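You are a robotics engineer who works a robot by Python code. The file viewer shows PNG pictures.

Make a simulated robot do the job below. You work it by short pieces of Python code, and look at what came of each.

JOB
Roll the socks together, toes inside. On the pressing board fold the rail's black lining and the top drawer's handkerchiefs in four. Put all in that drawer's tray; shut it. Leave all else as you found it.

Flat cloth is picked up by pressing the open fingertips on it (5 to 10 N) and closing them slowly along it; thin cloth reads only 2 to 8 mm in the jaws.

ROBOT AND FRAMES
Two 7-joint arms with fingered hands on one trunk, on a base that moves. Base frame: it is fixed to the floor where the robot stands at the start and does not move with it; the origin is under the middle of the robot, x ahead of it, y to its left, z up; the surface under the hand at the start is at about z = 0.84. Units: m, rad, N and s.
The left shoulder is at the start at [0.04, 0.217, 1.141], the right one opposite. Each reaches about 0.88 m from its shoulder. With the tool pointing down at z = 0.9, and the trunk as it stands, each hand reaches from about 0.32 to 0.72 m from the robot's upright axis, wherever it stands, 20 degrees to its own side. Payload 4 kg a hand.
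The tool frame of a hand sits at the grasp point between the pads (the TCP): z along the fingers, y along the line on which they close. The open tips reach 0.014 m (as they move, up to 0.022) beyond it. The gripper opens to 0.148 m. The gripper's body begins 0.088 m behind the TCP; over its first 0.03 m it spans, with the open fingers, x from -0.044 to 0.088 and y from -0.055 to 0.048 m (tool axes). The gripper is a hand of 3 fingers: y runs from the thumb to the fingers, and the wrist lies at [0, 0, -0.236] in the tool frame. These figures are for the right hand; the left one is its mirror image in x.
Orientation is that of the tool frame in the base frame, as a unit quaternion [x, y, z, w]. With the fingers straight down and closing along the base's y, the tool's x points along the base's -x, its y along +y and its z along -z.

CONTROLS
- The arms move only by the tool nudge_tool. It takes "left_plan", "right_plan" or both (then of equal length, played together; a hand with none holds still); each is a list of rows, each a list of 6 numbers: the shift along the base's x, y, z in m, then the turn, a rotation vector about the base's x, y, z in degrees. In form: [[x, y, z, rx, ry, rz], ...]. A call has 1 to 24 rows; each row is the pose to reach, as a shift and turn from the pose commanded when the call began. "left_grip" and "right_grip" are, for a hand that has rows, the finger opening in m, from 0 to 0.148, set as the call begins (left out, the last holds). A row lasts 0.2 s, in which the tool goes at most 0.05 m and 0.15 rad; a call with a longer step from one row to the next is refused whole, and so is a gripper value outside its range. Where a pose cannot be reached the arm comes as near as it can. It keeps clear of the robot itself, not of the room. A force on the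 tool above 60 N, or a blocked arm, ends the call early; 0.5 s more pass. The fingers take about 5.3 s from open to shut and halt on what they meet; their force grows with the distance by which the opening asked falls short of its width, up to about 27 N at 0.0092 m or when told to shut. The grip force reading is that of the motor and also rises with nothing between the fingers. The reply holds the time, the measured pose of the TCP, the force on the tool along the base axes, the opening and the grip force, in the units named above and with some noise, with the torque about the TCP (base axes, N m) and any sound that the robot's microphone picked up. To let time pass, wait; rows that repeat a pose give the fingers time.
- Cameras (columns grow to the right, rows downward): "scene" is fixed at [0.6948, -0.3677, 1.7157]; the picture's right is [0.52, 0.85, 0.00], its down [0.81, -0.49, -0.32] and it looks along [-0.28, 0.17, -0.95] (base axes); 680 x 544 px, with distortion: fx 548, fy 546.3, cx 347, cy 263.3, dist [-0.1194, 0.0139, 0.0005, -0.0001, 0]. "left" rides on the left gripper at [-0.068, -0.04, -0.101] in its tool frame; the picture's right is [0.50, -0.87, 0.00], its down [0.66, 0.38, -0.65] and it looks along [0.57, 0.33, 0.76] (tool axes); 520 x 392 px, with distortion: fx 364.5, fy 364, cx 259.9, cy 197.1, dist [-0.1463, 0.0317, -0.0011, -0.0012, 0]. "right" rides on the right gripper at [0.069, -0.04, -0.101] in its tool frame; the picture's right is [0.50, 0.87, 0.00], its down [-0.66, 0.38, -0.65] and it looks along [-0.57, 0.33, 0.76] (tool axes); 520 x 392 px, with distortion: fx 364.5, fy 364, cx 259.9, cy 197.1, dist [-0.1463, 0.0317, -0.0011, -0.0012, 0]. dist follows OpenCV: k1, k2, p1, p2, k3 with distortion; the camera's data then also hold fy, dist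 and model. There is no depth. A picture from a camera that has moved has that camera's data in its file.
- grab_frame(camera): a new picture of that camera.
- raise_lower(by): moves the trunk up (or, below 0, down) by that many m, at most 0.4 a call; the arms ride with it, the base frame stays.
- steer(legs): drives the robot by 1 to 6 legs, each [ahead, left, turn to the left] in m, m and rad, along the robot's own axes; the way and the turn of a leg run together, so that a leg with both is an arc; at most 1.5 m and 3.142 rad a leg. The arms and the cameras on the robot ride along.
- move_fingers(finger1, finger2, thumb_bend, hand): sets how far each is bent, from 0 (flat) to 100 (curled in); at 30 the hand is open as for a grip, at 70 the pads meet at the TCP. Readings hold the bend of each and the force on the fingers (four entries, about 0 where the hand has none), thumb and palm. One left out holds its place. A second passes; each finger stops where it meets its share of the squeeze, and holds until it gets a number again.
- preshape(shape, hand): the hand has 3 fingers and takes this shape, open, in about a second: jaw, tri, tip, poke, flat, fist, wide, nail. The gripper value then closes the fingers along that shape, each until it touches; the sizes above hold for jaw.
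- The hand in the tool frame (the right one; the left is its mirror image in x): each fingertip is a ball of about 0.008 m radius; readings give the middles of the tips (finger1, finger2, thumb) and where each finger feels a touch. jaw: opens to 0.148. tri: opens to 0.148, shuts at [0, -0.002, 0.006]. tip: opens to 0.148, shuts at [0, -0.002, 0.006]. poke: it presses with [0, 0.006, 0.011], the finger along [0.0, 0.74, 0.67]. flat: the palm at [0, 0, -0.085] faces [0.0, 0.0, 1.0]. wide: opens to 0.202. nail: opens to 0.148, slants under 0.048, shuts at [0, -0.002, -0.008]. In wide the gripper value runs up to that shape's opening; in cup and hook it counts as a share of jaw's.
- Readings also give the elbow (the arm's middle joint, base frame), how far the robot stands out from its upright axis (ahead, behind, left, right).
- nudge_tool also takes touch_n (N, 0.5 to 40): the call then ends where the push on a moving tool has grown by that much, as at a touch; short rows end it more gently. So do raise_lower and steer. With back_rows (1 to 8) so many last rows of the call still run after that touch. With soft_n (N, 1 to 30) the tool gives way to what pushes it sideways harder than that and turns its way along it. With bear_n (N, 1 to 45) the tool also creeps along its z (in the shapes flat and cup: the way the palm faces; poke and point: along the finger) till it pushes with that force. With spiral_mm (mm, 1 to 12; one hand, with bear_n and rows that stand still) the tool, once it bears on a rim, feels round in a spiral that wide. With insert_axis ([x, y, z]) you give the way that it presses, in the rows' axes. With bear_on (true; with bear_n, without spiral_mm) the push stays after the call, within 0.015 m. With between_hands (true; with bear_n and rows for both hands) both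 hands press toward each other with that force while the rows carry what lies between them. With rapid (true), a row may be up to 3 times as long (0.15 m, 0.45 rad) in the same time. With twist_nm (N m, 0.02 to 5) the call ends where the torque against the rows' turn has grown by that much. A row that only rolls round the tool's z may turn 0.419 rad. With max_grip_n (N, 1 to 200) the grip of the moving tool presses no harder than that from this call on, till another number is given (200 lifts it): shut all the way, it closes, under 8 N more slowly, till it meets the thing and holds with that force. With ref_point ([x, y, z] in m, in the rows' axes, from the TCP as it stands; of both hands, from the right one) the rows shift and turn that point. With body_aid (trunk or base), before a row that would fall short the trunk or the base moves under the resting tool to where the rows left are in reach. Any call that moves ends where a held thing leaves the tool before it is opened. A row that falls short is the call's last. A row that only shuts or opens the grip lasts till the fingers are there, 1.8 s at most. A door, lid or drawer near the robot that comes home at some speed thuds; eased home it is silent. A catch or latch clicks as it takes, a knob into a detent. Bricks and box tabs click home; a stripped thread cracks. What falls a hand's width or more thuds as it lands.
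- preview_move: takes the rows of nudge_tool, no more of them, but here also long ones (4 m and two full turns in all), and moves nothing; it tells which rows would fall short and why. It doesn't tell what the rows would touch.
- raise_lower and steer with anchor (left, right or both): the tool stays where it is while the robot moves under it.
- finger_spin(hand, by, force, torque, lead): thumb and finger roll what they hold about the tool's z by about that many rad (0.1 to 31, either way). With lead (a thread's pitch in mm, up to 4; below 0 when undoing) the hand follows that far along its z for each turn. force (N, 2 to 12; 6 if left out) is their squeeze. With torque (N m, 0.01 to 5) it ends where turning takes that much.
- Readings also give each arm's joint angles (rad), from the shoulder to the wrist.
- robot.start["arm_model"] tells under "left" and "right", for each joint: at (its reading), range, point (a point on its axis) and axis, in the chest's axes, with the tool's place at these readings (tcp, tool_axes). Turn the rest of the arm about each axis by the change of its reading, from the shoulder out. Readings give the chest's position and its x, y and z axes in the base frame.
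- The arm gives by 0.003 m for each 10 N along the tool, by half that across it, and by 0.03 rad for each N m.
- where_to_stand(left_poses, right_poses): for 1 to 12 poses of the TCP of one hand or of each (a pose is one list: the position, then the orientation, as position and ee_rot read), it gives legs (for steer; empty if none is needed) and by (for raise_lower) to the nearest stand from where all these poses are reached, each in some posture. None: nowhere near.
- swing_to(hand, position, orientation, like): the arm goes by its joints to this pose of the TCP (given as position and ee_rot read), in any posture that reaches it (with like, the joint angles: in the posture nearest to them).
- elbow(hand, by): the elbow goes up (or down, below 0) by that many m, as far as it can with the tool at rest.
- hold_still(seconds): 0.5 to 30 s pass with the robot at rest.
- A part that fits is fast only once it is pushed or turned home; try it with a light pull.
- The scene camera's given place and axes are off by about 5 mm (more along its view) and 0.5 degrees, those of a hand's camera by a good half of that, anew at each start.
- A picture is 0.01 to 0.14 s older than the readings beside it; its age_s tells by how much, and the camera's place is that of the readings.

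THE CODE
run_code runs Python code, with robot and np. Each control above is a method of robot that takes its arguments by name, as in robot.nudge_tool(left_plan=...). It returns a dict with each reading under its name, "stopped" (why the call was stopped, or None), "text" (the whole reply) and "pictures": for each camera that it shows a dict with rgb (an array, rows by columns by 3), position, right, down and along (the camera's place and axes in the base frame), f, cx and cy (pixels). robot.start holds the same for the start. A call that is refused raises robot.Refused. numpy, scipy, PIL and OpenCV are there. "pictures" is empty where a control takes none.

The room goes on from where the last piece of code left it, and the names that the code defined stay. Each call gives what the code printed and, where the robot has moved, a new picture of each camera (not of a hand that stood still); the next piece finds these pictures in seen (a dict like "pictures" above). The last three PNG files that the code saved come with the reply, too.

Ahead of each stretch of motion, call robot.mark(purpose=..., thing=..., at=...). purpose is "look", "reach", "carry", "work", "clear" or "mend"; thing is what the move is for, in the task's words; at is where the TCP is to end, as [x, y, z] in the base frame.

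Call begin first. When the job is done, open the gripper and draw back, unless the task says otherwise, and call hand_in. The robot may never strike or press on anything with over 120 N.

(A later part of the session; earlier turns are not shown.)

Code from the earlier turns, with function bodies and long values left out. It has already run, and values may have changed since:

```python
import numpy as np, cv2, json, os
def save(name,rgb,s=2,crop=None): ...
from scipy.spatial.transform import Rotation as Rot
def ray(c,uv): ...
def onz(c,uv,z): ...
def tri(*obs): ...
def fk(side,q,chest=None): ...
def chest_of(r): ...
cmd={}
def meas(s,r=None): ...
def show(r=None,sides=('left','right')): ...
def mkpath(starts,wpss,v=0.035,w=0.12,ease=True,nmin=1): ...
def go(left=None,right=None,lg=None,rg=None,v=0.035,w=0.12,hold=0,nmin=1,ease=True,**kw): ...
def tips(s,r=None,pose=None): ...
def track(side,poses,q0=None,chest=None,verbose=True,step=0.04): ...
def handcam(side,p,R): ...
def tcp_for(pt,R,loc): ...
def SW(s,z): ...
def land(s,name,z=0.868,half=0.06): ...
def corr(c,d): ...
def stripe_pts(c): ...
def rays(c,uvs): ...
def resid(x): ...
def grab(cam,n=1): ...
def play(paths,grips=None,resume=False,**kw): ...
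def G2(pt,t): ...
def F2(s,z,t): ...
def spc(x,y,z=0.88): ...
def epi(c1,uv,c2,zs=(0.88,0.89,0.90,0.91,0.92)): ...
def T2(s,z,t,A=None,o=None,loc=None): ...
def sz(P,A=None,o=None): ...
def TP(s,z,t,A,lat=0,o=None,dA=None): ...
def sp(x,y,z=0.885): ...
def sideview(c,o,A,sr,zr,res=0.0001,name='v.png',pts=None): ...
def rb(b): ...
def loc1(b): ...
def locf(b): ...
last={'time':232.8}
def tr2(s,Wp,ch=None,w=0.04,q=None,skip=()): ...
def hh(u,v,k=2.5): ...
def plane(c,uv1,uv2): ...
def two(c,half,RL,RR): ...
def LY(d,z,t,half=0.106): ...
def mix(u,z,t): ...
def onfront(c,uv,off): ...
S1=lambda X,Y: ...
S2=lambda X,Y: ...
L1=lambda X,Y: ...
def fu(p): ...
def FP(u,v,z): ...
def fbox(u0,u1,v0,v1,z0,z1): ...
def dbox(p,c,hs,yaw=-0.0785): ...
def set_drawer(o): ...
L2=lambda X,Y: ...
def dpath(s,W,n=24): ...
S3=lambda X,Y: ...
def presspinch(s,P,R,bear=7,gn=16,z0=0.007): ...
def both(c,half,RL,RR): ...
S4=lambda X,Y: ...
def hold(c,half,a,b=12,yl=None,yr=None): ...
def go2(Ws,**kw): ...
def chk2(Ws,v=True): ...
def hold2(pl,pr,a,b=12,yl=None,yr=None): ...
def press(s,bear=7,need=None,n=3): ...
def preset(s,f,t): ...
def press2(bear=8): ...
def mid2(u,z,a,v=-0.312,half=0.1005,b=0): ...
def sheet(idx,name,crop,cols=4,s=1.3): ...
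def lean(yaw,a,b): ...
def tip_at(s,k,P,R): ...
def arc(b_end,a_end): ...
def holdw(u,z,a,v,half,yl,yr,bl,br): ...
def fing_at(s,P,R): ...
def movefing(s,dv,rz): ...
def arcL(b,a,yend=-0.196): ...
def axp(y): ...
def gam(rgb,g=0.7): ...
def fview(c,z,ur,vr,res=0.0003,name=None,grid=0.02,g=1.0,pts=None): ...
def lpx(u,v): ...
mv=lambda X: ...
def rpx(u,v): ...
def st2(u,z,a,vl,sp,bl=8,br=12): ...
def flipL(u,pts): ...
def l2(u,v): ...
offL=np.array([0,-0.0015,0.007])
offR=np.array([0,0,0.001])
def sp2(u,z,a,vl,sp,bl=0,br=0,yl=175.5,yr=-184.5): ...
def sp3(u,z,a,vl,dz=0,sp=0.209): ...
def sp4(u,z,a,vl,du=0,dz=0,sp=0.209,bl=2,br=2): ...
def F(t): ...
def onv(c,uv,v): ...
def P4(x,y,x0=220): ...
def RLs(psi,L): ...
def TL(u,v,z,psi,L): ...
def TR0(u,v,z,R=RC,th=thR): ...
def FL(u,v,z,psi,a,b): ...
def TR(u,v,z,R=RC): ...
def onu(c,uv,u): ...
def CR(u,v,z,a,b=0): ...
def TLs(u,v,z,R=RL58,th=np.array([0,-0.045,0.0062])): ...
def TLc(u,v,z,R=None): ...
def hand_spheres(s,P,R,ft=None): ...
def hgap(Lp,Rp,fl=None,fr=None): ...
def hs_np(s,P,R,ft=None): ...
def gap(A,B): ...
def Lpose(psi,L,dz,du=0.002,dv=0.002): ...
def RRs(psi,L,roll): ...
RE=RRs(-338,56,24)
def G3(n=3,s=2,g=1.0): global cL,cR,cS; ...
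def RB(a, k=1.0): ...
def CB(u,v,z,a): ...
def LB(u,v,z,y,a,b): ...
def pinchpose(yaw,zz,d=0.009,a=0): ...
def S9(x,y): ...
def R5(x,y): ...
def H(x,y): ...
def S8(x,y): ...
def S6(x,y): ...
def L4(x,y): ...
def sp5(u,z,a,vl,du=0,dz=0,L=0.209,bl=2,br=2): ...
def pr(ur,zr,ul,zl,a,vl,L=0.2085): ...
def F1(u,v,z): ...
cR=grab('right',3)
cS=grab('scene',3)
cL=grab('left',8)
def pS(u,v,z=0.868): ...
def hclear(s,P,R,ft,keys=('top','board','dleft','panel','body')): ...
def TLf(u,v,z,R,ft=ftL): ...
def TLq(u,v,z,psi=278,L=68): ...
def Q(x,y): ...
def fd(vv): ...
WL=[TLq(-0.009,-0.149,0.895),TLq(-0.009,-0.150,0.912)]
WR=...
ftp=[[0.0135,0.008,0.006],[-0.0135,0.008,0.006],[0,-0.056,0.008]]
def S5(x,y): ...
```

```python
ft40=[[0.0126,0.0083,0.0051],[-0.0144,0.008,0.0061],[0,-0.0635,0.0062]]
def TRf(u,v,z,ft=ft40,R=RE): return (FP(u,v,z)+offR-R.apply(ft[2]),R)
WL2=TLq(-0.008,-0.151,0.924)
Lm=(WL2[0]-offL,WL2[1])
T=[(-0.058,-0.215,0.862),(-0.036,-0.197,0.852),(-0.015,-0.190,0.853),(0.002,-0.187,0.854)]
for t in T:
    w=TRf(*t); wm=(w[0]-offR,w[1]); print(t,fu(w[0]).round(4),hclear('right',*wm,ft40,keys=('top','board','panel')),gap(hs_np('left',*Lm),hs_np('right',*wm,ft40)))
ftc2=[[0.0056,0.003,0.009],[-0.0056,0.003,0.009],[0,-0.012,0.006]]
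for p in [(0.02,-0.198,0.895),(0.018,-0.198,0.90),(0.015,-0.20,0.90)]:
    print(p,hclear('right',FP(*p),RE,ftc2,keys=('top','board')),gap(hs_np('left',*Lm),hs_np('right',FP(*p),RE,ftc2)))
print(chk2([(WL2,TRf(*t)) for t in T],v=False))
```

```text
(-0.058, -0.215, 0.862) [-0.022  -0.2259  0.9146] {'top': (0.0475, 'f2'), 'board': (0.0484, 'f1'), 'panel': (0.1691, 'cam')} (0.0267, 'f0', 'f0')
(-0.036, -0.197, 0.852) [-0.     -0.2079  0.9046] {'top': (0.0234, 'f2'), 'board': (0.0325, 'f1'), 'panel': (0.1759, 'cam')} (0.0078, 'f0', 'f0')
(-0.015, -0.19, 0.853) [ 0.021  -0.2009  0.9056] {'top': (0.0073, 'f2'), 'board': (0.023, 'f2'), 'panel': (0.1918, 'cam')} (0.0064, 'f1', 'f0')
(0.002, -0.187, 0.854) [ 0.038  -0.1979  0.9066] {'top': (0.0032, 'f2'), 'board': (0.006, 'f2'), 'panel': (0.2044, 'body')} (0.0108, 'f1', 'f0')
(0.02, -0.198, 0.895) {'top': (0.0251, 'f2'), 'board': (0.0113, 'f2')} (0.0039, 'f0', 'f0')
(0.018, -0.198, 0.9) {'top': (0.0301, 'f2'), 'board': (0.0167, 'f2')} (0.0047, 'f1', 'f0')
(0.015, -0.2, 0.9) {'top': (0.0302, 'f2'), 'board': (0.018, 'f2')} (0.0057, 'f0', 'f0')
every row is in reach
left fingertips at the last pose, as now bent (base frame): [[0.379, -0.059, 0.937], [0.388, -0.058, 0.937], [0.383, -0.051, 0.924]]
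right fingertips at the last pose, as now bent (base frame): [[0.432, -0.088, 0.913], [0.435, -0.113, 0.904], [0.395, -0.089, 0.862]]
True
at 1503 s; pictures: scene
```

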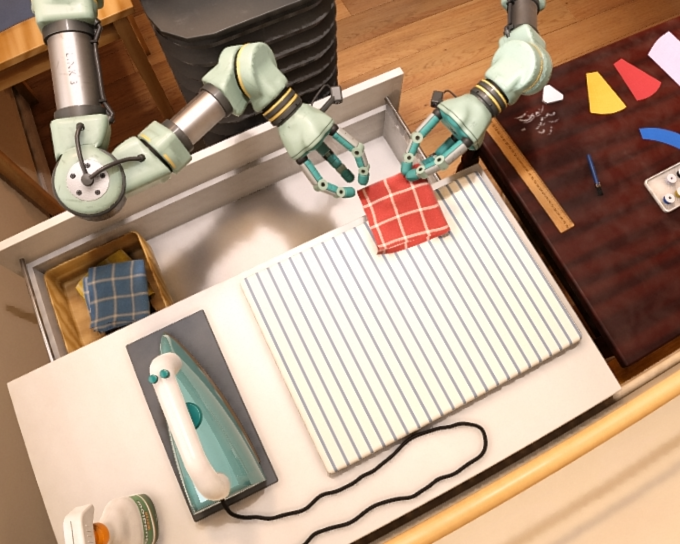

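```python
robot.mark(purpose='reach',thing='red handkerchief',at=list(map(float,TRf(*T[1])[0])))
preset('right',66,40)
ft40=last['right_fingertips']
go2([(TLq(-0.0085,-0.1505,0.920),TRf(*T[0],ft=ft40)),(WL2,TRf(*T[1],ft=ft40))],v=0.015)
show()
print('L',[fu(p).round(4) for p in tips('left')]); print('R',[fu(p).round(4) for p in tips('right')])
G3(g=0.8)
save('s.png',cS['rgb'],5,(300,120,490,280))
```

```text
right [66.0, 66.0, 42.0] [[0.0126, 0.0083, 0.0051], [-0.0144, 0.008, 0.0061], [0.0005, -0.0634, 0.0059]]
t 1504.9 stopped None
left p [ 0.382  -0.0488  0.9385] z [ 0.12 -0.92 -0.37] y [ 0.05 -0.37  0.93] F [1.2, 0.7, 0.5] w 0.0 gf 13.6 ff [0.1, 0.0, 0.0, 0.1, 0.0, 0.0] 
    q [0.639, 0.894, -0.759, 1.82, -1.442, 0.99, 1.868] elb [0.127, 0.335, 1.01]
right p [ 0.3851 -0.1075  0.9034] z [ 0.77  0.31 -0.56] y [ 0.63 -0.18  0.75] F [0.5, -0.4, 3.1] w 0.058 gf 0.1 ff [0.0, 0.0, 0.1, 0.0, 0.1, 0.1] 
    q [1.222, 0.291, -1.749, 2.122, 0.677, -1.689, 2.452] elb [0.235, -0.457, 1.066]
L [array([-0.0117, -0.1603,  0.9376]), array([-0.0015, -0.1577,  0.9379]), array([-0.0081, -0.1511,  0.9251])]
R [array([ 0.006 , -0.1958,  0.911 ]), array([ 0.012 , -0.2203,  0.9012]), array([-0.037 , -0.1972,  0.8524])]
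at 1505 s; pictures: scene, right, left, l.png, r.png, s.png
```

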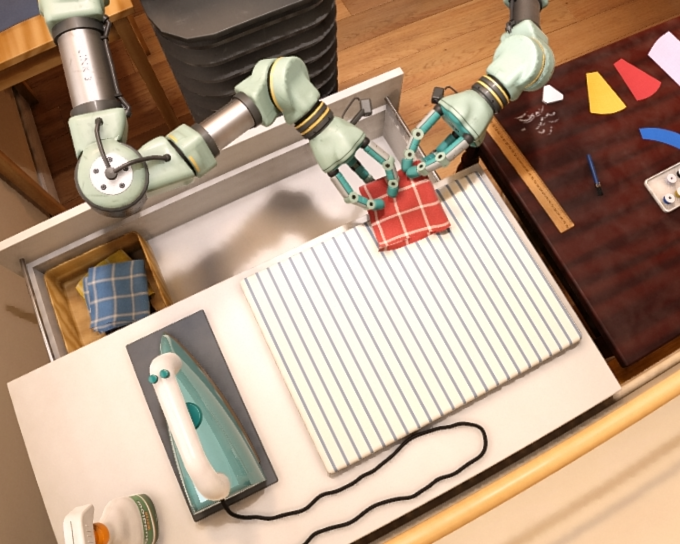

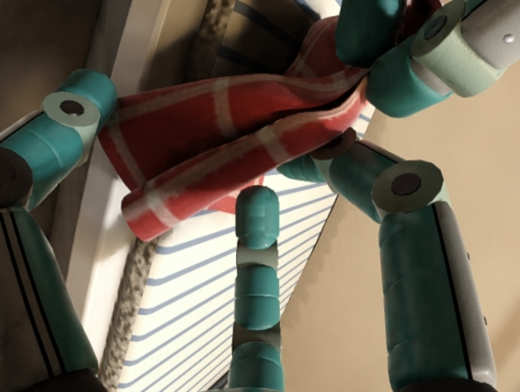

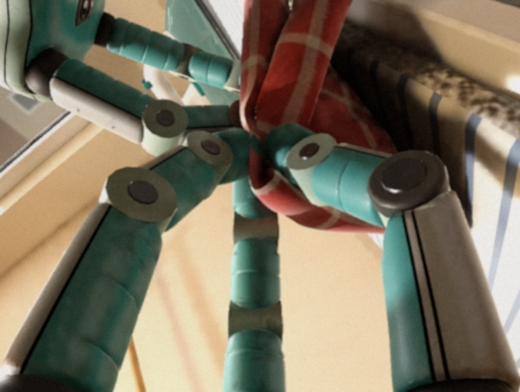

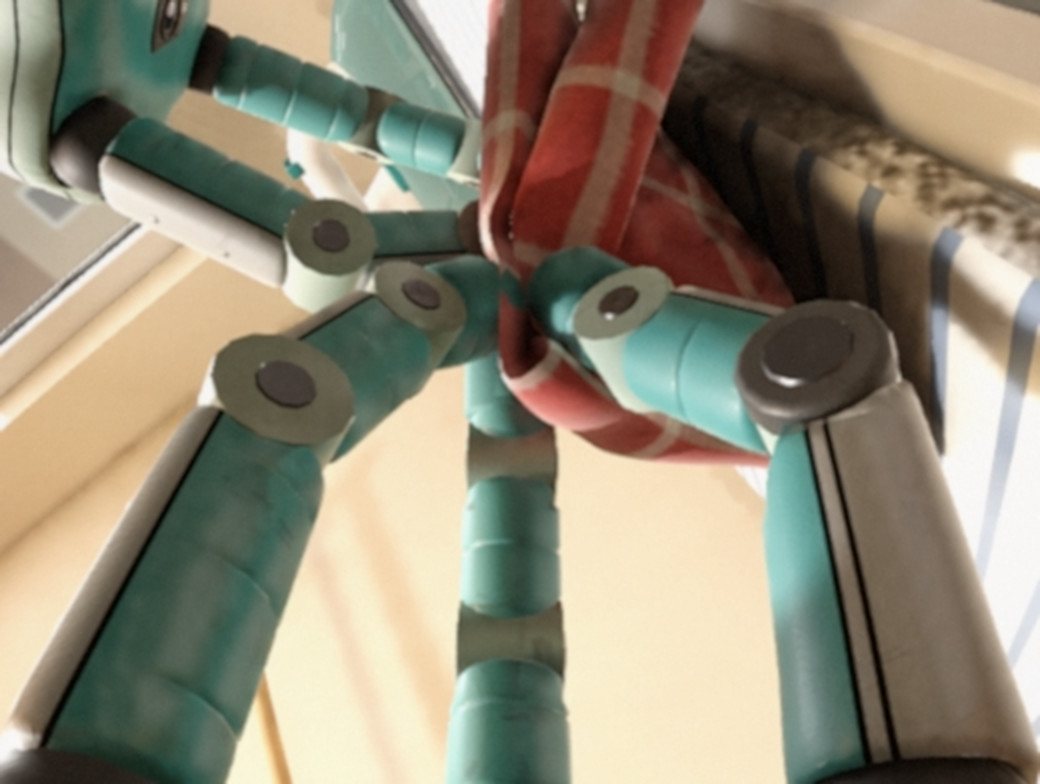

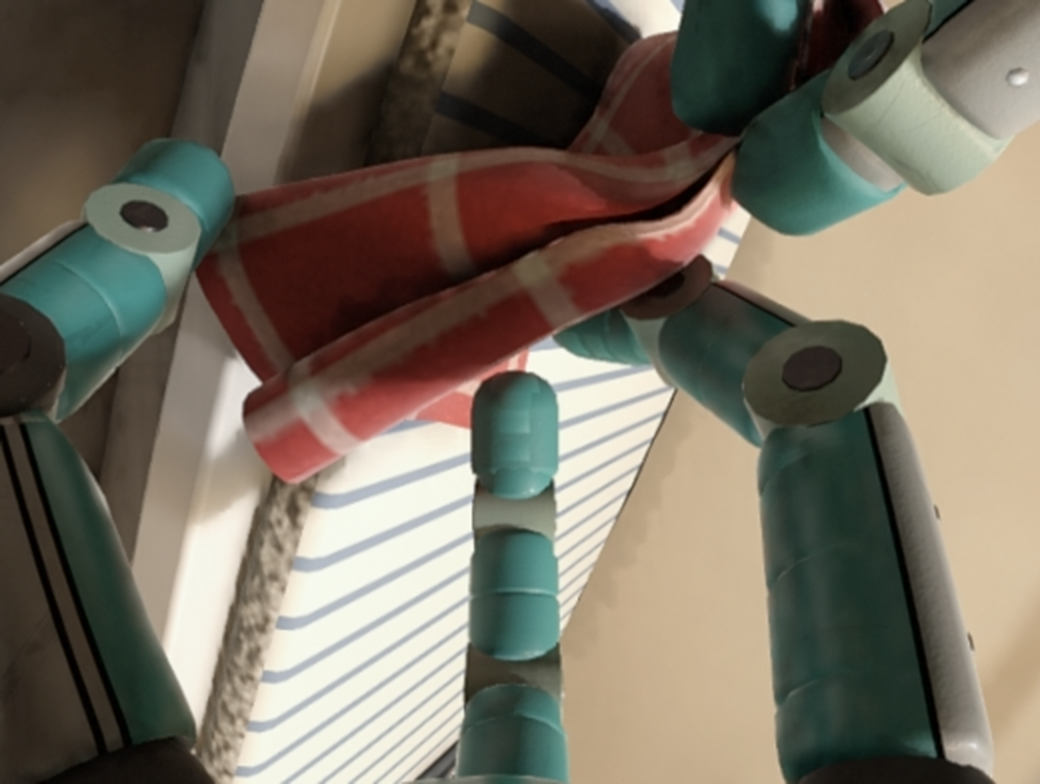

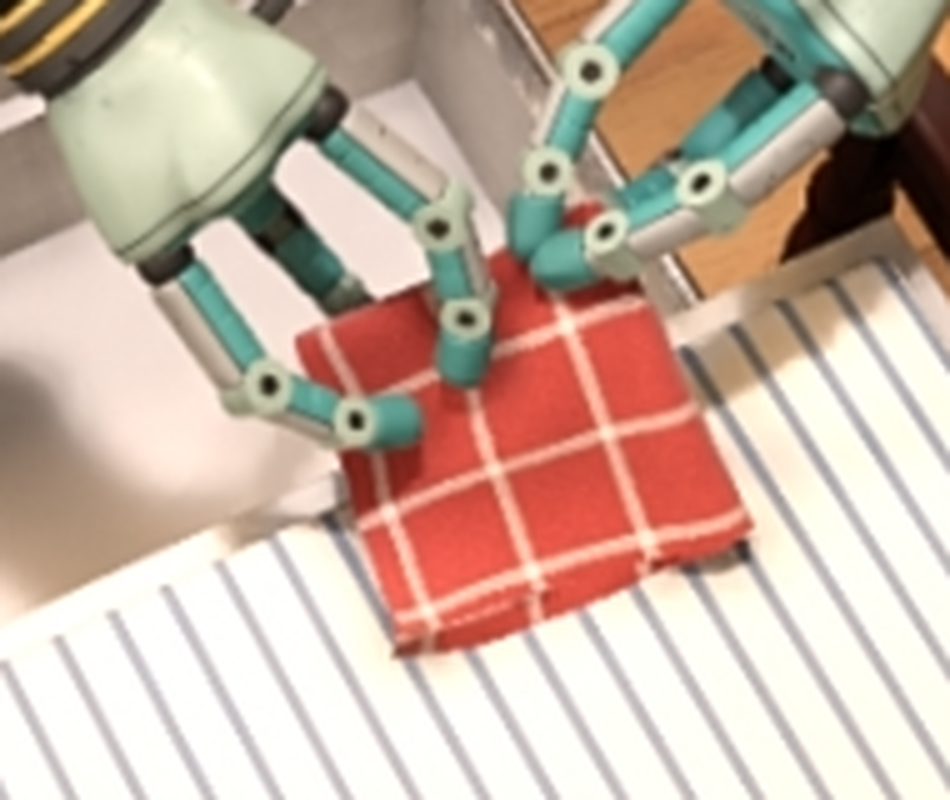

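```python
pts={}
for nm,obs in [('b2',[(cR,H(442,172)),(cL,H(622,80))]),('t2',[(cR,H(530,268)),(cL,H(507,118))]),('t3',[(cR,H(297,385)),(cS,S5(322,332))])]:
    p,e=tri(*obs); pts[nm]=p; print(nm,fu(p).round(4),e)
def onsph(c,uv,C,r):
    o,d=ray(c,uv); b=(o-C)@d; D=b*b-((o-C)@(o-C)-r*r)
    if D<0: return [o-d*b]
    return [o+d*(-b-np.sqrt(D)),o+d*(-b+np.sqrt(D))]
print('t2-t3',np.linalg.norm(pts['t2']-pts['t3']))
for r_ in (0.038,0.04,0.042): print('b3',r_,[fu(p).round(4) for p in onsph(cR,H(226,243),pts['b2'],r_)])
print('b3 by u',[onu(cR,H(226,243),u).round(4) for u in (-0.03,-0.025,-0.02,-0.015)])
print('contact on board',[fu(onz(cL,H(*p),0.863)).round(4) for p in [(670,150),(720,220),(790,300)]],[fu(onz(cR,H(*p),0.863)).round(4) for p in [(570,150),(605,90),(630,45)]])
save('r.png',gam(cR['rgb'],0.6),3,(40,0,420,260))
```

```text
b2 [-0.0209 -0.18    0.8885] [0.0003, 0.0003]
t2 [-0.0246 -0.1877  0.9106] [0.0001, 0.0001]
t3 [-0.0341 -0.2207  0.8834] [0.0025, 0.0025]
t2-t3 0.04383108930049725
b3 0.038 [array([-0.0553, -0.1958,  0.885 ]), array([-0.0339, -0.2028,  0.8611])]
b3 0.04 [array([-0.058 , -0.1949,  0.8881]), array([-0.0312, -0.2037,  0.858 ])]
b3 0.042 [array([-0.0604, -0.1941,  0.8908]), array([-0.0288, -0.2045,  0.8553])]
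b3 by u [array([-0.03  , -0.204 ,  0.8567]), array([-0.025 , -0.2057,  0.8511]), array([-0.02  , -0.2073,  0.8455]), array([-0.015 , -0.2089,  0.8399])]
contact on board [array([ 0.0377, -0.2279,  0.863 ]), array([ 0.0571, -0.2107,  0.863 ]), array([ 0.0729, -0.1827,  0.863 ])] [array([ 0.0722, -0.1656,  0.863 ]), array([ 0.0798, -0.1461,  0.863 ]), array([ 0.0848, -0.1312,  0.863 ])]
at 1505 s; pictures: r.png
```

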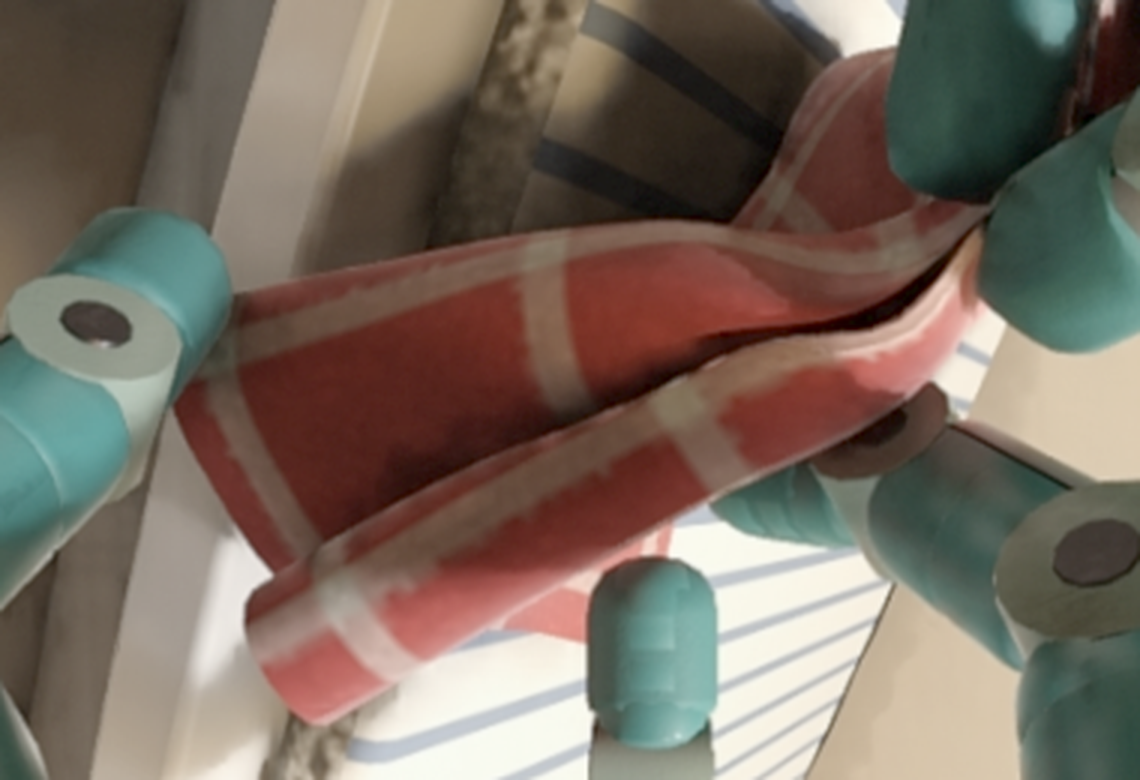

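```python
print(robot.start['arm_model']['right']['range'])
def patch(rows,n=14):
    rr=[]
    for r in rows:
        r=np.array(r,float); s=np.r_[0,np.cumsum(np.linalg.norm(np.diff(r,axis=0),axis=1))]; s/=s[-1]
        rr.append(np.stack([np.interp(np.linspace(0,1,n),s,r[:,k]) for k in range(3)],1))
    out=[]
    for a,b in zip(rr[:-1],rr[1:]):
        for f in np.linspace(0,1,7): out.append(a*(1-f)+b*f)
    return np.array([FP(*p) for p in np.concatenate(out)])
BOT=patch([[(0.001,-0.158,0.924),(-0.016,-0.18,0.8885),(-0.024,-0.2045,0.857),(-0.026,-0.211,0.850)],[(0.018,-0.155,0.905),(0.010,-0.187,0.888),(0.002,-0.217,0.866),(0,-0.226,0.862)],[(0.052,-0.16,0.88),(0.048,-0.195,0.872),(0.042,-0.232,0.864)]])
TOP=patch([[(-0.008,-0.16,0.93),(-0.020,-0.1877,0.9106),(-0.028,-0.222,0.885),(-0.029,-0.23,0.878)],[(0.012,-0.155,0.915),(0.006,-0.192,0.899),(0.0,-0.228,0.882)],[(0.048,-0.162,0.888),(0.044,-0.2,0.882),(0.04,-0.238,0.874)]])
CL=np.concatenate([BOT,TOP])
HLs=hs_np('left',*meas('left'))
def ftb(t,f=66):
    y=np.interp(t,[40,45,54,63,70],[-0.0635,-0.0542,-0.0375,-0.021,-0.01]); fr=np.interp(f,[55,63,66,70],[0.04,0.022,0.0155,0.006])
    return [[0.866*fr,0.5*fr,0.0055],[-0.866*fr,0.5*fr,0.0055],[0,y,0.006]]
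def Rz(yaw,pitch,roll):
    # z: pitch from straight down, yaw to the left of +u; roll: thumb toward the left
    return RRs(-364.5+yaw,pitch,roll)
print((Rz(26.5,56,24)*RE.inv()).magnitude())
def score(R,t,tip,det=False):
    ft=ftb(t); P=FP(*tip)-R.apply(ft[2]); A=hs_np('right',P,R,ft)
    rad=np.where(np.array([n.startswith('f') for n in A[2]]),np.minimum(A[1],0.0095),A[1])
    D=np.linalg.norm(A[0][:,None]-CL[None],axis=2).min(1)-rad-0.005
    th=np.array([n=='f2' for n in A[2]])
    g=gap(HLs,A)[0]; hc=hclear('right',P,R,ft,keys=('top','board')); 
    return (D[th].min(),D[~th].min(),g,min(hc['top'][0],hc['board'][0]),P)
print(score(RE,40,(-0.037,-0.197,0.8524))[:4])
res=[]
q_now=np.array(last['right_joint angles']); ch=chest_of(last)
for yaw in (5,12,19,26):
  for pitch in (56,64,72,80):
    for roll in (24,34,44,54):
        R=Rz(yaw,pitch,roll); best=None
        for t in (42,48):
          for v in (-0.17,-0.175,-0.18,-0.185):
            for z in (0.855,0.862,0.869):
                s=score(R,t,(0.003,v,z)); m=min(s[0],s[1],s[2]-0.002,s[3]-0.002)
                if best is None or m>best[0]: best=(m,t,v,z,s)
        q=track('right',[(best[4][4],R)],verbose=False); t_,Rt,pp,_=fk('right',q,ch)
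        err=np.linalg.norm(t_-best[4][4]); er=(Rot.from_matrix(Rt)*R.inv()).magnitude()
        res.append((best[0],yaw,pitch,roll,best[1:4],np.round(best[4][:4],4),round(err,4),round(er,3),q.round(2),pp[3].round(2)))
res.sort(key=lambda r:-r[0])
for r in res[:40]: print(round(r[0],4),*r[1:])
```

```text
[[-1.15192, 2.96706], [-0.40143, 2.56563], [-2.56563, 2.56563], [0.03491, 2.51327], [-2.86234, 2.86234], [-2.86234, 2.86234], [-3.00197, 3.00197]]
0.0
(np.float64(0.002733708899954464), np.float64(-0.0015242859640666679), 0.0074, 0.0245)
0.0053 5 72 34 (42, -0.17, 0.869) [0.0079 0.0161 0.0093 0.0073] 0.0 0.0 [ 0.91  0.1  -1.6   1.95  0.41 -2.18  2.83] [ 0.2  -0.38  0.97]
0.0053 5 80 34 (42, -0.17, 0.869) [0.01   0.0161 0.0122 0.0073] 0.0 0.0 [ 0.88  0.11 -1.67  1.92  0.21 -2.16  2.87] [ 0.19 -0.38  0.96]
0.0053 5 80 44 (42, -0.17, 0.869) [0.0106 0.011  0.0216 0.0073] 0.0 0.0 [ 0.83  0.13 -1.63  1.92  0.13 -2.1   2.97] [ 0.17 -0.39  0.94]
0.0053 5 80 54 (42, -0.175, 0.869) [0.0067 0.0056 0.024  0.0073] 0.0 0.0 [ 0.71  0.17 -1.52  1.94 -0.02 -1.96  2.98] [ 0.14 -0.4   0.92]
0.0053 12 72 34 (42, -0.17, 0.869) [0.0053 0.0164 0.0146 0.0073] 0.0 0.0 [ 0.99  0.17 -1.66  1.99  0.37 -2.    2.77] [ 0.21 -0.41  0.99]
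0.0053 12 72 44 (42, -0.17, 0.869) [0.0057 0.0111 0.013  0.0073] 0.0 0.0 [ 0.93  0.2  -1.62  2.    0.3  -1.95  2.88] [ 0.19 -0.42  0.97]
0.0053 12 80 34 (42, -0.17, 0.869) [0.0071 0.0169 0.0141 0.0073] 0.0 0.0 [ 0.94  0.18 -1.73  1.97  0.16 -1.99  2.82] [ 0.2  -0.41  0.98]
0.0053 12 80 44 (42, -0.17, 0.869) [0.0076 0.0115 0.0256 0.0073] 0.0 0.0 [ 0.89  0.21 -1.68  1.97  0.09 -1.93  2.93] [ 0.18 -0.42  0.96]
0.0047 5 72 44 (42, -0.175, 0.869) [0.0047 0.0125 0.0078 0.0073] 0.0 0.0 [ 0.86  0.14 -1.56  1.97  0.34 -2.13  2.94] [ 0.18 -0.4   0.96]
0.0047 5 72 54 (42, -0.175, 0.869) [0.0047 0.0051 0.0103 0.0073] 0.0 0.0 [ 0.77  0.16 -1.48  1.98  0.22 -2.05  2.98] [ 0.16 -0.4   0.93]
0.0046 19 80 44 (42, -0.17, 0.869) [0.0046 0.012  0.0261 0.0073] 0.0 0.0 [ 0.95  0.27 -1.73  1.99  0.02 -1.73  2.88] [ 0.19 -0.45  0.98]
0.0042 19 80 34 (42, -0.17, 0.869) [0.0042 0.0171 0.0141 0.0073] 0.0 0.0 [ 1.    0.24 -1.78  2.    0.09 -1.79  2.77] [ 0.2  -0.44  0.99]
0.0042 26 80 34 (48, -0.17, 0.869) [0.0044 0.0066 0.0062 0.0073] 0.0 0.0 [ 1.04  0.29 -1.83  1.99 -0.02 -1.59  2.73] [ 0.21 -0.45  1.01]
0.004 12 80 54 (42, -0.175, 0.869) [0.004  0.0055 0.0317 0.0073] 0.0 0.0 [ 0.8   0.25 -1.6   1.98 -0.02 -1.82  2.98] [ 0.16 -0.43  0.94]
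0.0036 19 64 34 (48, -0.17, 0.869) [0.0038 0.005  0.0056 0.0073] 0.0 0.0 [ 1.09  0.21 -1.67  2.    0.5  -1.8   2.67] [ 0.22 -0.42  1.02]
0.0036 19 80 54 (42, -0.17, 0.869) [0.0049 0.0036 0.0361 0.0073] 0.0 0.0 [ 0.89  0.3  -1.67  1.99 -0.04 -1.66  2.98] [ 0.18 -0.45  0.97]
0.0035 5 72 24 (42, -0.175, 0.869) [0.0035 0.0205 0.0065 0.0073] 0.0 0.0 [ 0.97  0.09 -1.64  1.94  0.48 -2.22  2.73] [ 0.21 -0.38  0.98]
0.0034 19 72 34 (48, -0.17, 0.869) [0.0055 0.0059 0.0054 0.0073] 0.0 0.0 [ 1.03  0.22 -1.73  2.    0.28 -1.8   2.72] [ 0.21 -0.43  1.  ]
0.0034 12 72 54 (42, -0.17, 0.869) [0.0058 0.0034 0.0152 0.0073] 0.0 0.0 [ 0.87  0.22 -1.57  2.    0.24 -1.9   2.98] [ 0.18 -0.43  0.96]
0.0032 19 72 54 (42, -0.17, 0.869) [0.0032 0.0038 0.023  0.0073] 0.0 0.0 [ 0.93  0.29 -1.61  2.02  0.19 -1.7   2.92] [ 0.19 -0.45  0.98]
0.003 12 64 34 (48, -0.17, 0.869) [0.0065 0.0048 0.005  0.0073] 0.0 0.0 [ 1.02  0.15 -1.62  1.97  0.56 -2.    2.76] [ 0.22 -0.4   1.  ]
0.003 19 64 44 (42, -0.17, 0.862) [0.0032 0.0041 0.0068 0.005 ] 0.0 0.0 [ 1.04  0.25 -1.62  2.    0.46 -1.75  2.77] [ 0.21 -0.44  1.01]
0.003 19 72 44 (42, -0.17, 0.862) [0.0056 0.0051 0.0217 0.005 ] 0.0 0.0 [ 0.98  0.27 -1.68  2.    0.23 -1.73  2.82] [ 0.2  -0.44  0.99]
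0.003 26 80 44 (42, -0.17, 0.862) [0.0038 0.0058 0.0256 0.005 ] 0.0 0.0 [ 0.99  0.34 -1.77  1.98 -0.07 -1.51  2.84] [ 0.19 -0.47  0.99]
0.0028 12 80 24 (42, -0.175, 0.869) [0.0028 0.0171 0.0057 0.0073] 0.0 0.0 [ 0.99  0.16 -1.77  1.97  0.22 -2.04  2.71] [ 0.21 -0.4   0.99]
0.0025 26 72 34 (48, -0.17, 0.869) [0.0025 0.006  0.0052 0.0073] 0.0 0.0 [ 1.09  0.28 -1.77  2.01  0.21 -1.59  2.65] [ 0.22 -0.45  1.02]
0.0019 26 80 54 (42, -0.17, 0.869) [0.0019 0.0037 0.0373 0.0073] 0.0 0.0 [ 0.93  0.36 -1.69  1.99 -0.11 -1.45  2.93] [ 0.18 -0.48  0.98]
0.0018 26 72 44 (42, -0.17, 0.862) [0.0018 0.0056 0.0246 0.005 ] 0.0 0.0 [ 1.04  0.33 -1.71  2.01  0.16 -1.52  2.74] [ 0.2  -0.47  1.01]
0.0018 12 64 24 (42, -0.175, 0.862) [0.0021 0.0143 0.0038 0.005 ] 0.0 0.0 [ 1.09  0.15 -1.67  1.97  0.61 -2.    2.65] [ 0.23 -0.4   1.02]
0.0018 12 72 24 (42, -0.175, 0.862) [0.004  0.0145 0.0038 0.005 ] 0.0 0.0 [ 1.03  0.16 -1.72  1.98  0.41 -2.02  2.67] [ 0.22 -0.4   1.  ]
0.0018 5 80 24 (42, -0.18, 0.869) [0.0018 0.0203 0.0071 0.0073] 0.0 0.0 [ 0.92  0.1  -1.71  1.93  0.28 -2.21  2.76] [ 0.2  -0.38  0.97]
0.0016 12 64 54 (42, -0.17, 0.869) [0.0037 0.0028 0.0036 0.0073] 0.0 0.0 [ 0.92  0.21 -1.51  2.01  0.47 -1.94  2.96] [ 0.19 -0.42  0.97]
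0.0012 19 80 24 (42, -0.175, 0.862) [0.003  0.0131 0.0038 0.0032] 0.0 0.0 [ 1.05  0.22 -1.84  1.99  0.13 -1.84  2.67] [ 0.21 -0.43  1.01]
0.0011 5 64 34 (48, -0.185, 0.862) [0.0011 0.0034 0.0035 0.005 ] 0.0 0.0 [ 0.94  0.13 -1.56  1.95  0.58 -2.17  2.83] [ 0.2  -0.39  0.98]
0.001 19 64 54 (42, -0.17, 0.869) [0.001  0.0031 0.0114 0.0073] 0.0 0.0 [ 0.98  0.28 -1.56  2.02  0.43 -1.74  2.87] [ 0.2  -0.45  1.  ]
0.001 19 72 24 (42, -0.175, 0.862) [0.001  0.0138 0.0033 0.005 ] 0.0 0.0 [ 1.1   0.22 -1.78  2.01  0.33 -1.82  2.61] [ 0.22 -0.43  1.02]
0.0008 5 64 24 (48, -0.18, 0.869) [0.0008 0.0114 0.0036 0.0073] 0.0 0.0 [ 1.01  0.09 -1.6   1.94  0.67 -2.21  2.74] [ 0.22 -0.38  1.  ]
0.0007 26 64 44 (48, -0.17, 0.869) [0.0016 0.0007 0.0154 0.0073] 0.0 0.0 [ 1.08  0.29 -1.66  2.01  0.41 -1.56  2.68] [ 0.22 -0.45  1.02]
0.0006 5 64 54 (42, -0.185, 0.855) [0.0015 0.0006 0.005  0.0041] 0.0 0.0 [ 0.8   0.18 -1.44  1.99  0.42 -2.07  2.98] [ 0.17 -0.41  0.94]
0.0006 12 64 44 (48, -0.175, 0.869) [0.0037 0.0016 0.0026 0.0073] 0.0 0.0 [ 0.96  0.18 -1.57  1.99  0.51 -1.98  2.86] [ 0.2  -0.41  0.99]
at 1505 s; pictures: none, as the robot has not moved
```

```python
ftn=last['right_fingertips']
def evalpath(W,ft,n=1):
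    path=mkpath({'right':(cmd['right'][0],cmd['right'][1])},{'right':W},0.006,0.05,False)['right']
    for P,R in path:
        A=hs_np('right',P-offR,R,ft); rad=np.where(np.array([n.startswith('f') for n in A[2]]),np.minimum(A[1],0.0095),A[1])
        D=np.linalg.norm(A[0][:,None]-CL[None],axis=2).min(1)-rad-0.005; th=np.array([n=='f2' for n in A[2]])
        hc=hclear('right',P-offR,R,ft,keys=('top','board','panel'))
        print(fu(P-offR+R.apply(ft[2])).round(3),'th %.4f fi %.4f'%(D[th].min(),D[~th].min()),gap(HLs,A),hc['top'][0],hc['board'][0],hc['panel'][0])
R1=Rz(23,62,31); R2=Rz(17,72,35); R3=Rz(14,75,36)
W=[TRf(-0.037,-0.181,0.856,ftn,R1),TRf(-0.022,-0.172,0.864,ftn,R2),TRf(0.004,-0.170,0.871,ftn,R3)]
evalpath(W,ftn)
tr2('right',W,w=0,skip=('board',))
print('TCP',fu(W[-1][0]),'y',fd(R3.as_matrix()[:,1]),'z',fd(R3.as_matrix()[:,2]))
for p in [fu(W[-1][0]),(0.018,-0.198,0.905),(0.016,-0.195,0.902),(0.02,-0.195,0.90)]:
    print(np.round(p,3),gap(HLs,hs_np('right',FP(*p),R3,ftc2)),hclear('right',FP(*p),R3,ftc2,keys=('top','board')))
```

```text
[-0.037 -0.192  0.852] th 0.0058 fi -0.0010 (0.0071, 'f0', 'f0') 0.0247 0.0326 0.1744
[-0.038 -0.188  0.853] th 0.0083 fi -0.0006 (0.0064, 'f0', 'f0') 0.0257 0.0335 0.1689
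[-0.038 -0.184  0.854] th 0.0105 fi 0.0000 (0.0063, 'f0', 'f0') 0.0261 0.0344 0.1638
[-0.037 -0.181  0.856] th 0.0116 fi 0.0011 (0.007, 'f0', 'f0') 0.026 0.0353 0.1593
[-0.035 -0.179  0.857] th 0.0114 fi 0.0027 (0.0077, 'f0', 'f0') 0.0246 0.0365 0.1531
[-0.032 -0.177  0.858] th 0.0112 fi 0.0041 (0.0084, 'f0', 'f0') 0.0231 0.0379 0.1472
[-0.029 -0.175  0.86 ] th 0.0103 fi 0.0059 (0.0094, 'f0', 'f0') 0.0217 0.0372 0.1417
[-0.026 -0.174  0.862] th 0.0095 fi 0.0080 (0.0107, 'f0', 'f0') 0.0207 0.0337 0.1353
[-0.022 -0.172  0.864] th 0.0085 fi 0.0104 (0.0124, 'f0', 'f0') 0.0203 0.0298 0.1295
[-0.015 -0.171  0.866] th 0.0077 fi 0.0133 (0.0149, 'f0', 'f0') 0.0189 0.0234 0.1285
[-0.009 -0.171  0.868] th 0.0079 fi 0.0160 (0.0165, 'f1', 'f0') 0.0169 0.0175 0.1289
[-0.002 -0.17   0.869] th 0.0059 fi 0.0185 (0.0188, 'f1', 'f0') 0.015 0.0121 0.1296
[ 0.004 -0.17   0.871] th 0.0027 fi 0.0214 (0.0193, 'f0', 'cam') 0.0141 0.0076 0.1305
[ 0.38 -0.1   0.91] err 0.000 0.0 q [ 1.1   0.27 -1.71  2.12  0.54 -1.81  2.61] elb [ 0.22 -0.45  1.03] wr [ 0.18 -0.17  1.02]
       [('top', 0.05), ('panel', 0.13), ('iron', 0.131)]
[ 0.38 -0.1   0.92] err 0.000 0.0 q [ 0.99  0.23 -1.7   2.08  0.32 -1.94  2.76] elb [ 0.2  -0.43  0.99] wr [ 0.17 -0.15  0.99]
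       [('top', 0.057), ('panel', 0.096), ('iron', 0.133)]
[ 0.41 -0.11  0.92] err 0.000 0.0 q [ 0.99  0.21 -1.69  2.01  0.27 -1.93  2.79] elb [ 0.2  -0.42  0.99] wr [ 0.18 -0.14  0.98]
       [('top', 0.05), ('panel', 0.096), ('iron', 0.133)]
TCP [ 0.0204 -0.2047  0.9228] y [ 0.345 -0.52   0.782] z [ 0.937  0.234 -0.259]
[ 0.02  -0.205  0.923] (0.019, 'f0', 'cam') {'top': (0.0481, 'f2'), 'board': (0.0309, 'f2')}
[ 0.018 -0.198  0.905] (0.0091, 'f0', 'f0') {'top': (0.0309, 'f2'), 'board': (0.0158, 'f2')}
[ 0.016 -0.195  0.902] (0.0052, 'f0', 'f0') {'top': (0.0281, 'f2'), 'board': (0.0147, 'f2')}
[ 0.02  -0.195  0.9  ] (0.0055, 'f0', 'f0') {'top': (0.0256, 'f2'), 'board': (0.0106, 'f2')}
at 1505 s; pictures: none, as the robot has not moved
```

```python
robot.mark(purpose='reach',thing='red handkerchief',at=list(map(float,W[-1][0])))
go(right=W,v=0.012,w=0.08,resume=True)
show()
print('L',[fu(p).round(4) for p in tips('left')]); print('R',[fu(p).round(4) for p in tips('right')])
G3(g=0.7)
save('s.png',cS['rgb'],5,(300,120,490,280))
```

```text
off by right 0.0307
STOP: stopped in row 4 (right hand): the held thing left the tool; the commanded pose is now the measured one
t 1507.7 stopped None
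left p [ 0.3826 -0.0489  0.938 ] z [ 0.12 -0.92 -0.37] y [ 0.05 -0.37  0.93] F [1.4, 0.3, 0.9] w 0.0 gf 14.4 ff [0.0, 0.0, 0.0, 0.0, 0.1, 0.0] 
    q [0.639, 0.892, -0.761, 1.817, -1.442, 0.991, 1.866] elb [0.127, 0.335, 1.009]
right p [ 0.4062 -0.1056  0.9229] z [ 0.95  0.16 -0.26] y [ 0.31 -0.54  0.78] F [0.4, -0.6, 4.2] w 0.058 gf 0.1 ff [0.1, 0.1, 0.1, 0.0, 0.0, 0.0] 
    q [0.852, 0.209, -1.532, 2.018, 0.168, -1.857, 2.59] elb [0.176, -0.422, 0.955]
L [array([-0.0112, -0.1604,  0.9371]), array([-0.0009, -0.1577,  0.9374]), array([-0.0075, -0.1511,  0.9246])]
R [array([ 0.0274, -0.1974,  0.9352]), array([ 0.0295, -0.2192,  0.9194]), array([ 0.0038, -0.1699,  0.8721])]
at 1508 s; pictures: scene, right, l.png, r.png, s.png
```

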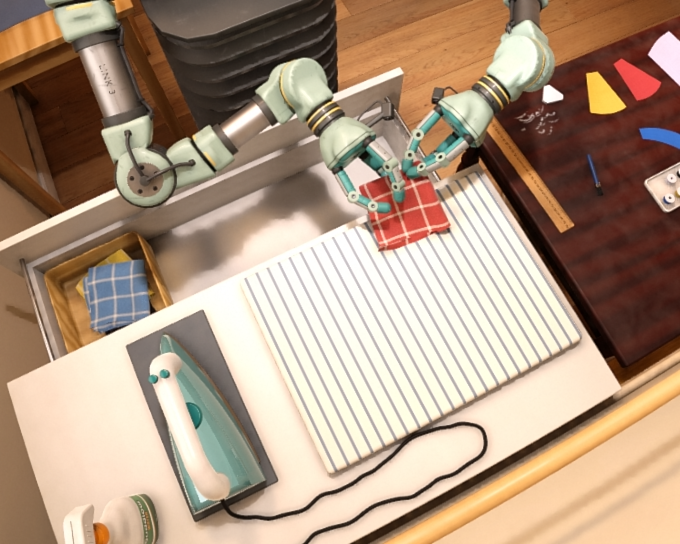

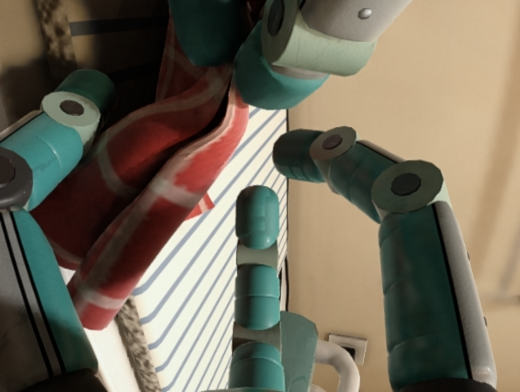

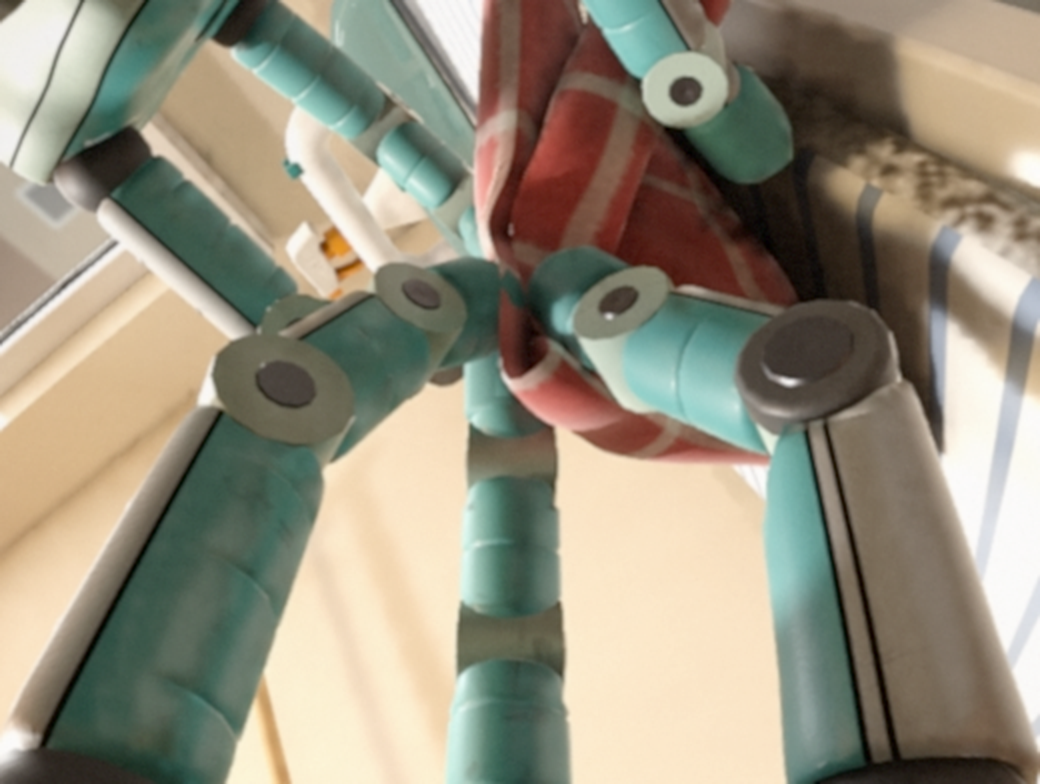

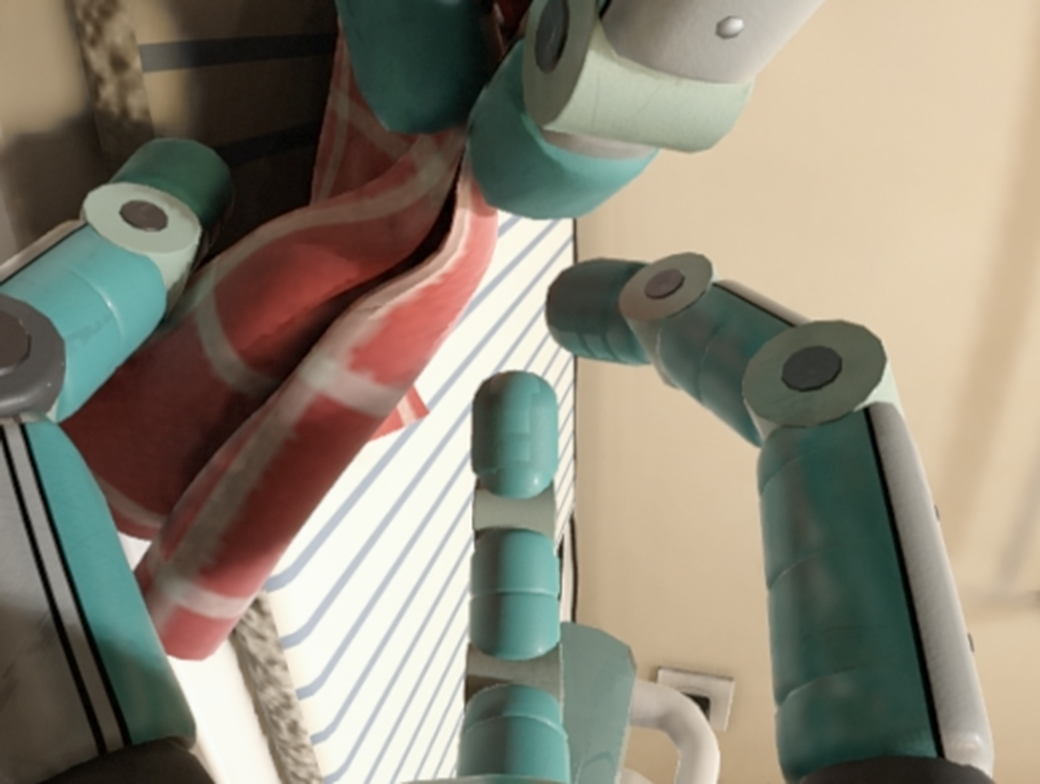

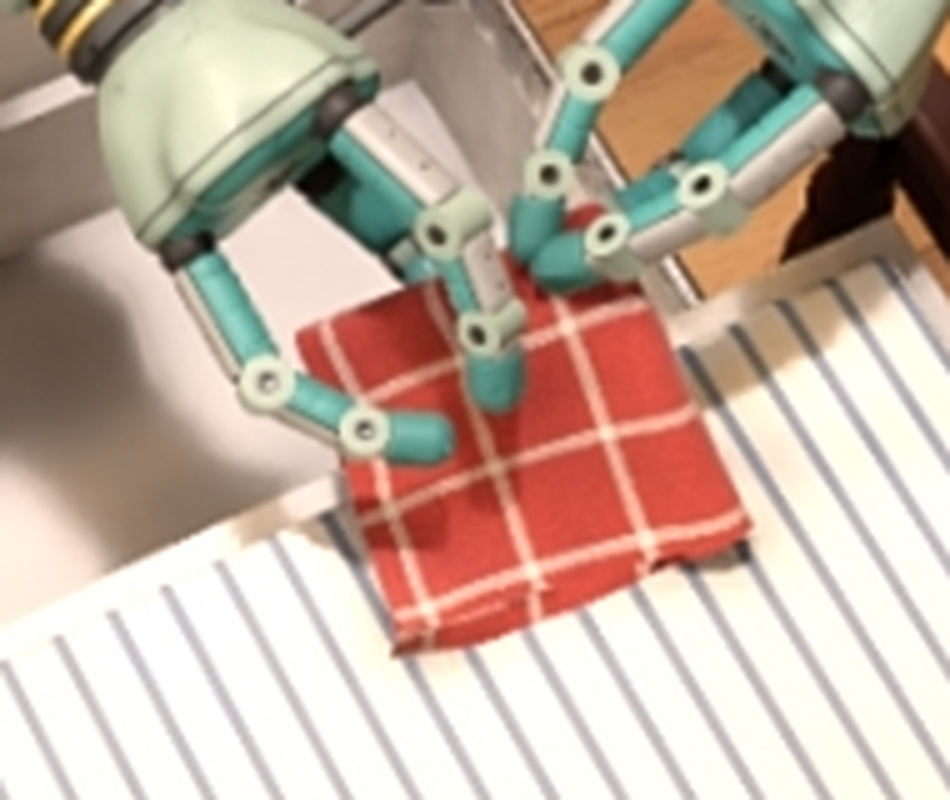

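```python
Pc=FP(0.015,-0.199,0.905)
print(gap(HLs,hs_np('right',Pc,R3,ftc2)))
robot.mark(purpose='reach',thing='red handkerchief',at=list(map(float,Pc)))
p0=cmd['right'][0]
path=[(p0,R3)]*2+[(p0+(Pc+offR-p0)*k/14,R3) for k in range(1,15)]+[(Pc+offR,R3)]*8
r=play({'right':path},{'right':0.0},max_grip_n=20)
show()
print(last['right_bend'],'R',[fu(p).round(4) for p in tips('right')])
G3(g=0.7)
save('s.png',cS['rgb'],5,(300,120,490,280))
```

```text
(0.0096, 'f0', 'f0')
t 1515.0 stopped None
left p [ 0.3826 -0.0489  0.938 ] z [ 0.12 -0.92 -0.37] y [ 0.05 -0.37  0.93] F [1.6, 0.1, 1.0] w 0.0 gf 14.1 ff [0.0, 0.0, 0.0, 0.0, 0.0, 0.0] 
    q [0.639, 0.892, -0.761, 1.817, -1.442, 0.991, 1.866] elb [0.127, 0.335, 1.009]
right p [ 0.4014 -0.0995  0.9063] z [ 0.95  0.16 -0.26] y [ 0.31 -0.55  0.78] F [0.6, -0.7, 5.1] w 0.0 gf 19.9 ff [0.0, 0.0, 0.1, 0.1, 0.0, 0.0] 
    q [0.822, 0.195, -1.555, 1.983, 0.117, -1.833, 2.602] elb [0.17, -0.417, 0.946]
[70.0, 70.0, 68.0] R [array([ 0.0232, -0.1939,  0.9086]), array([ 0.023 , -0.202 ,  0.9026]), array([ 0.0157, -0.1913,  0.895 ])]
at 1516 s; pictures: scene, right, l.png, r.png, s.png
```

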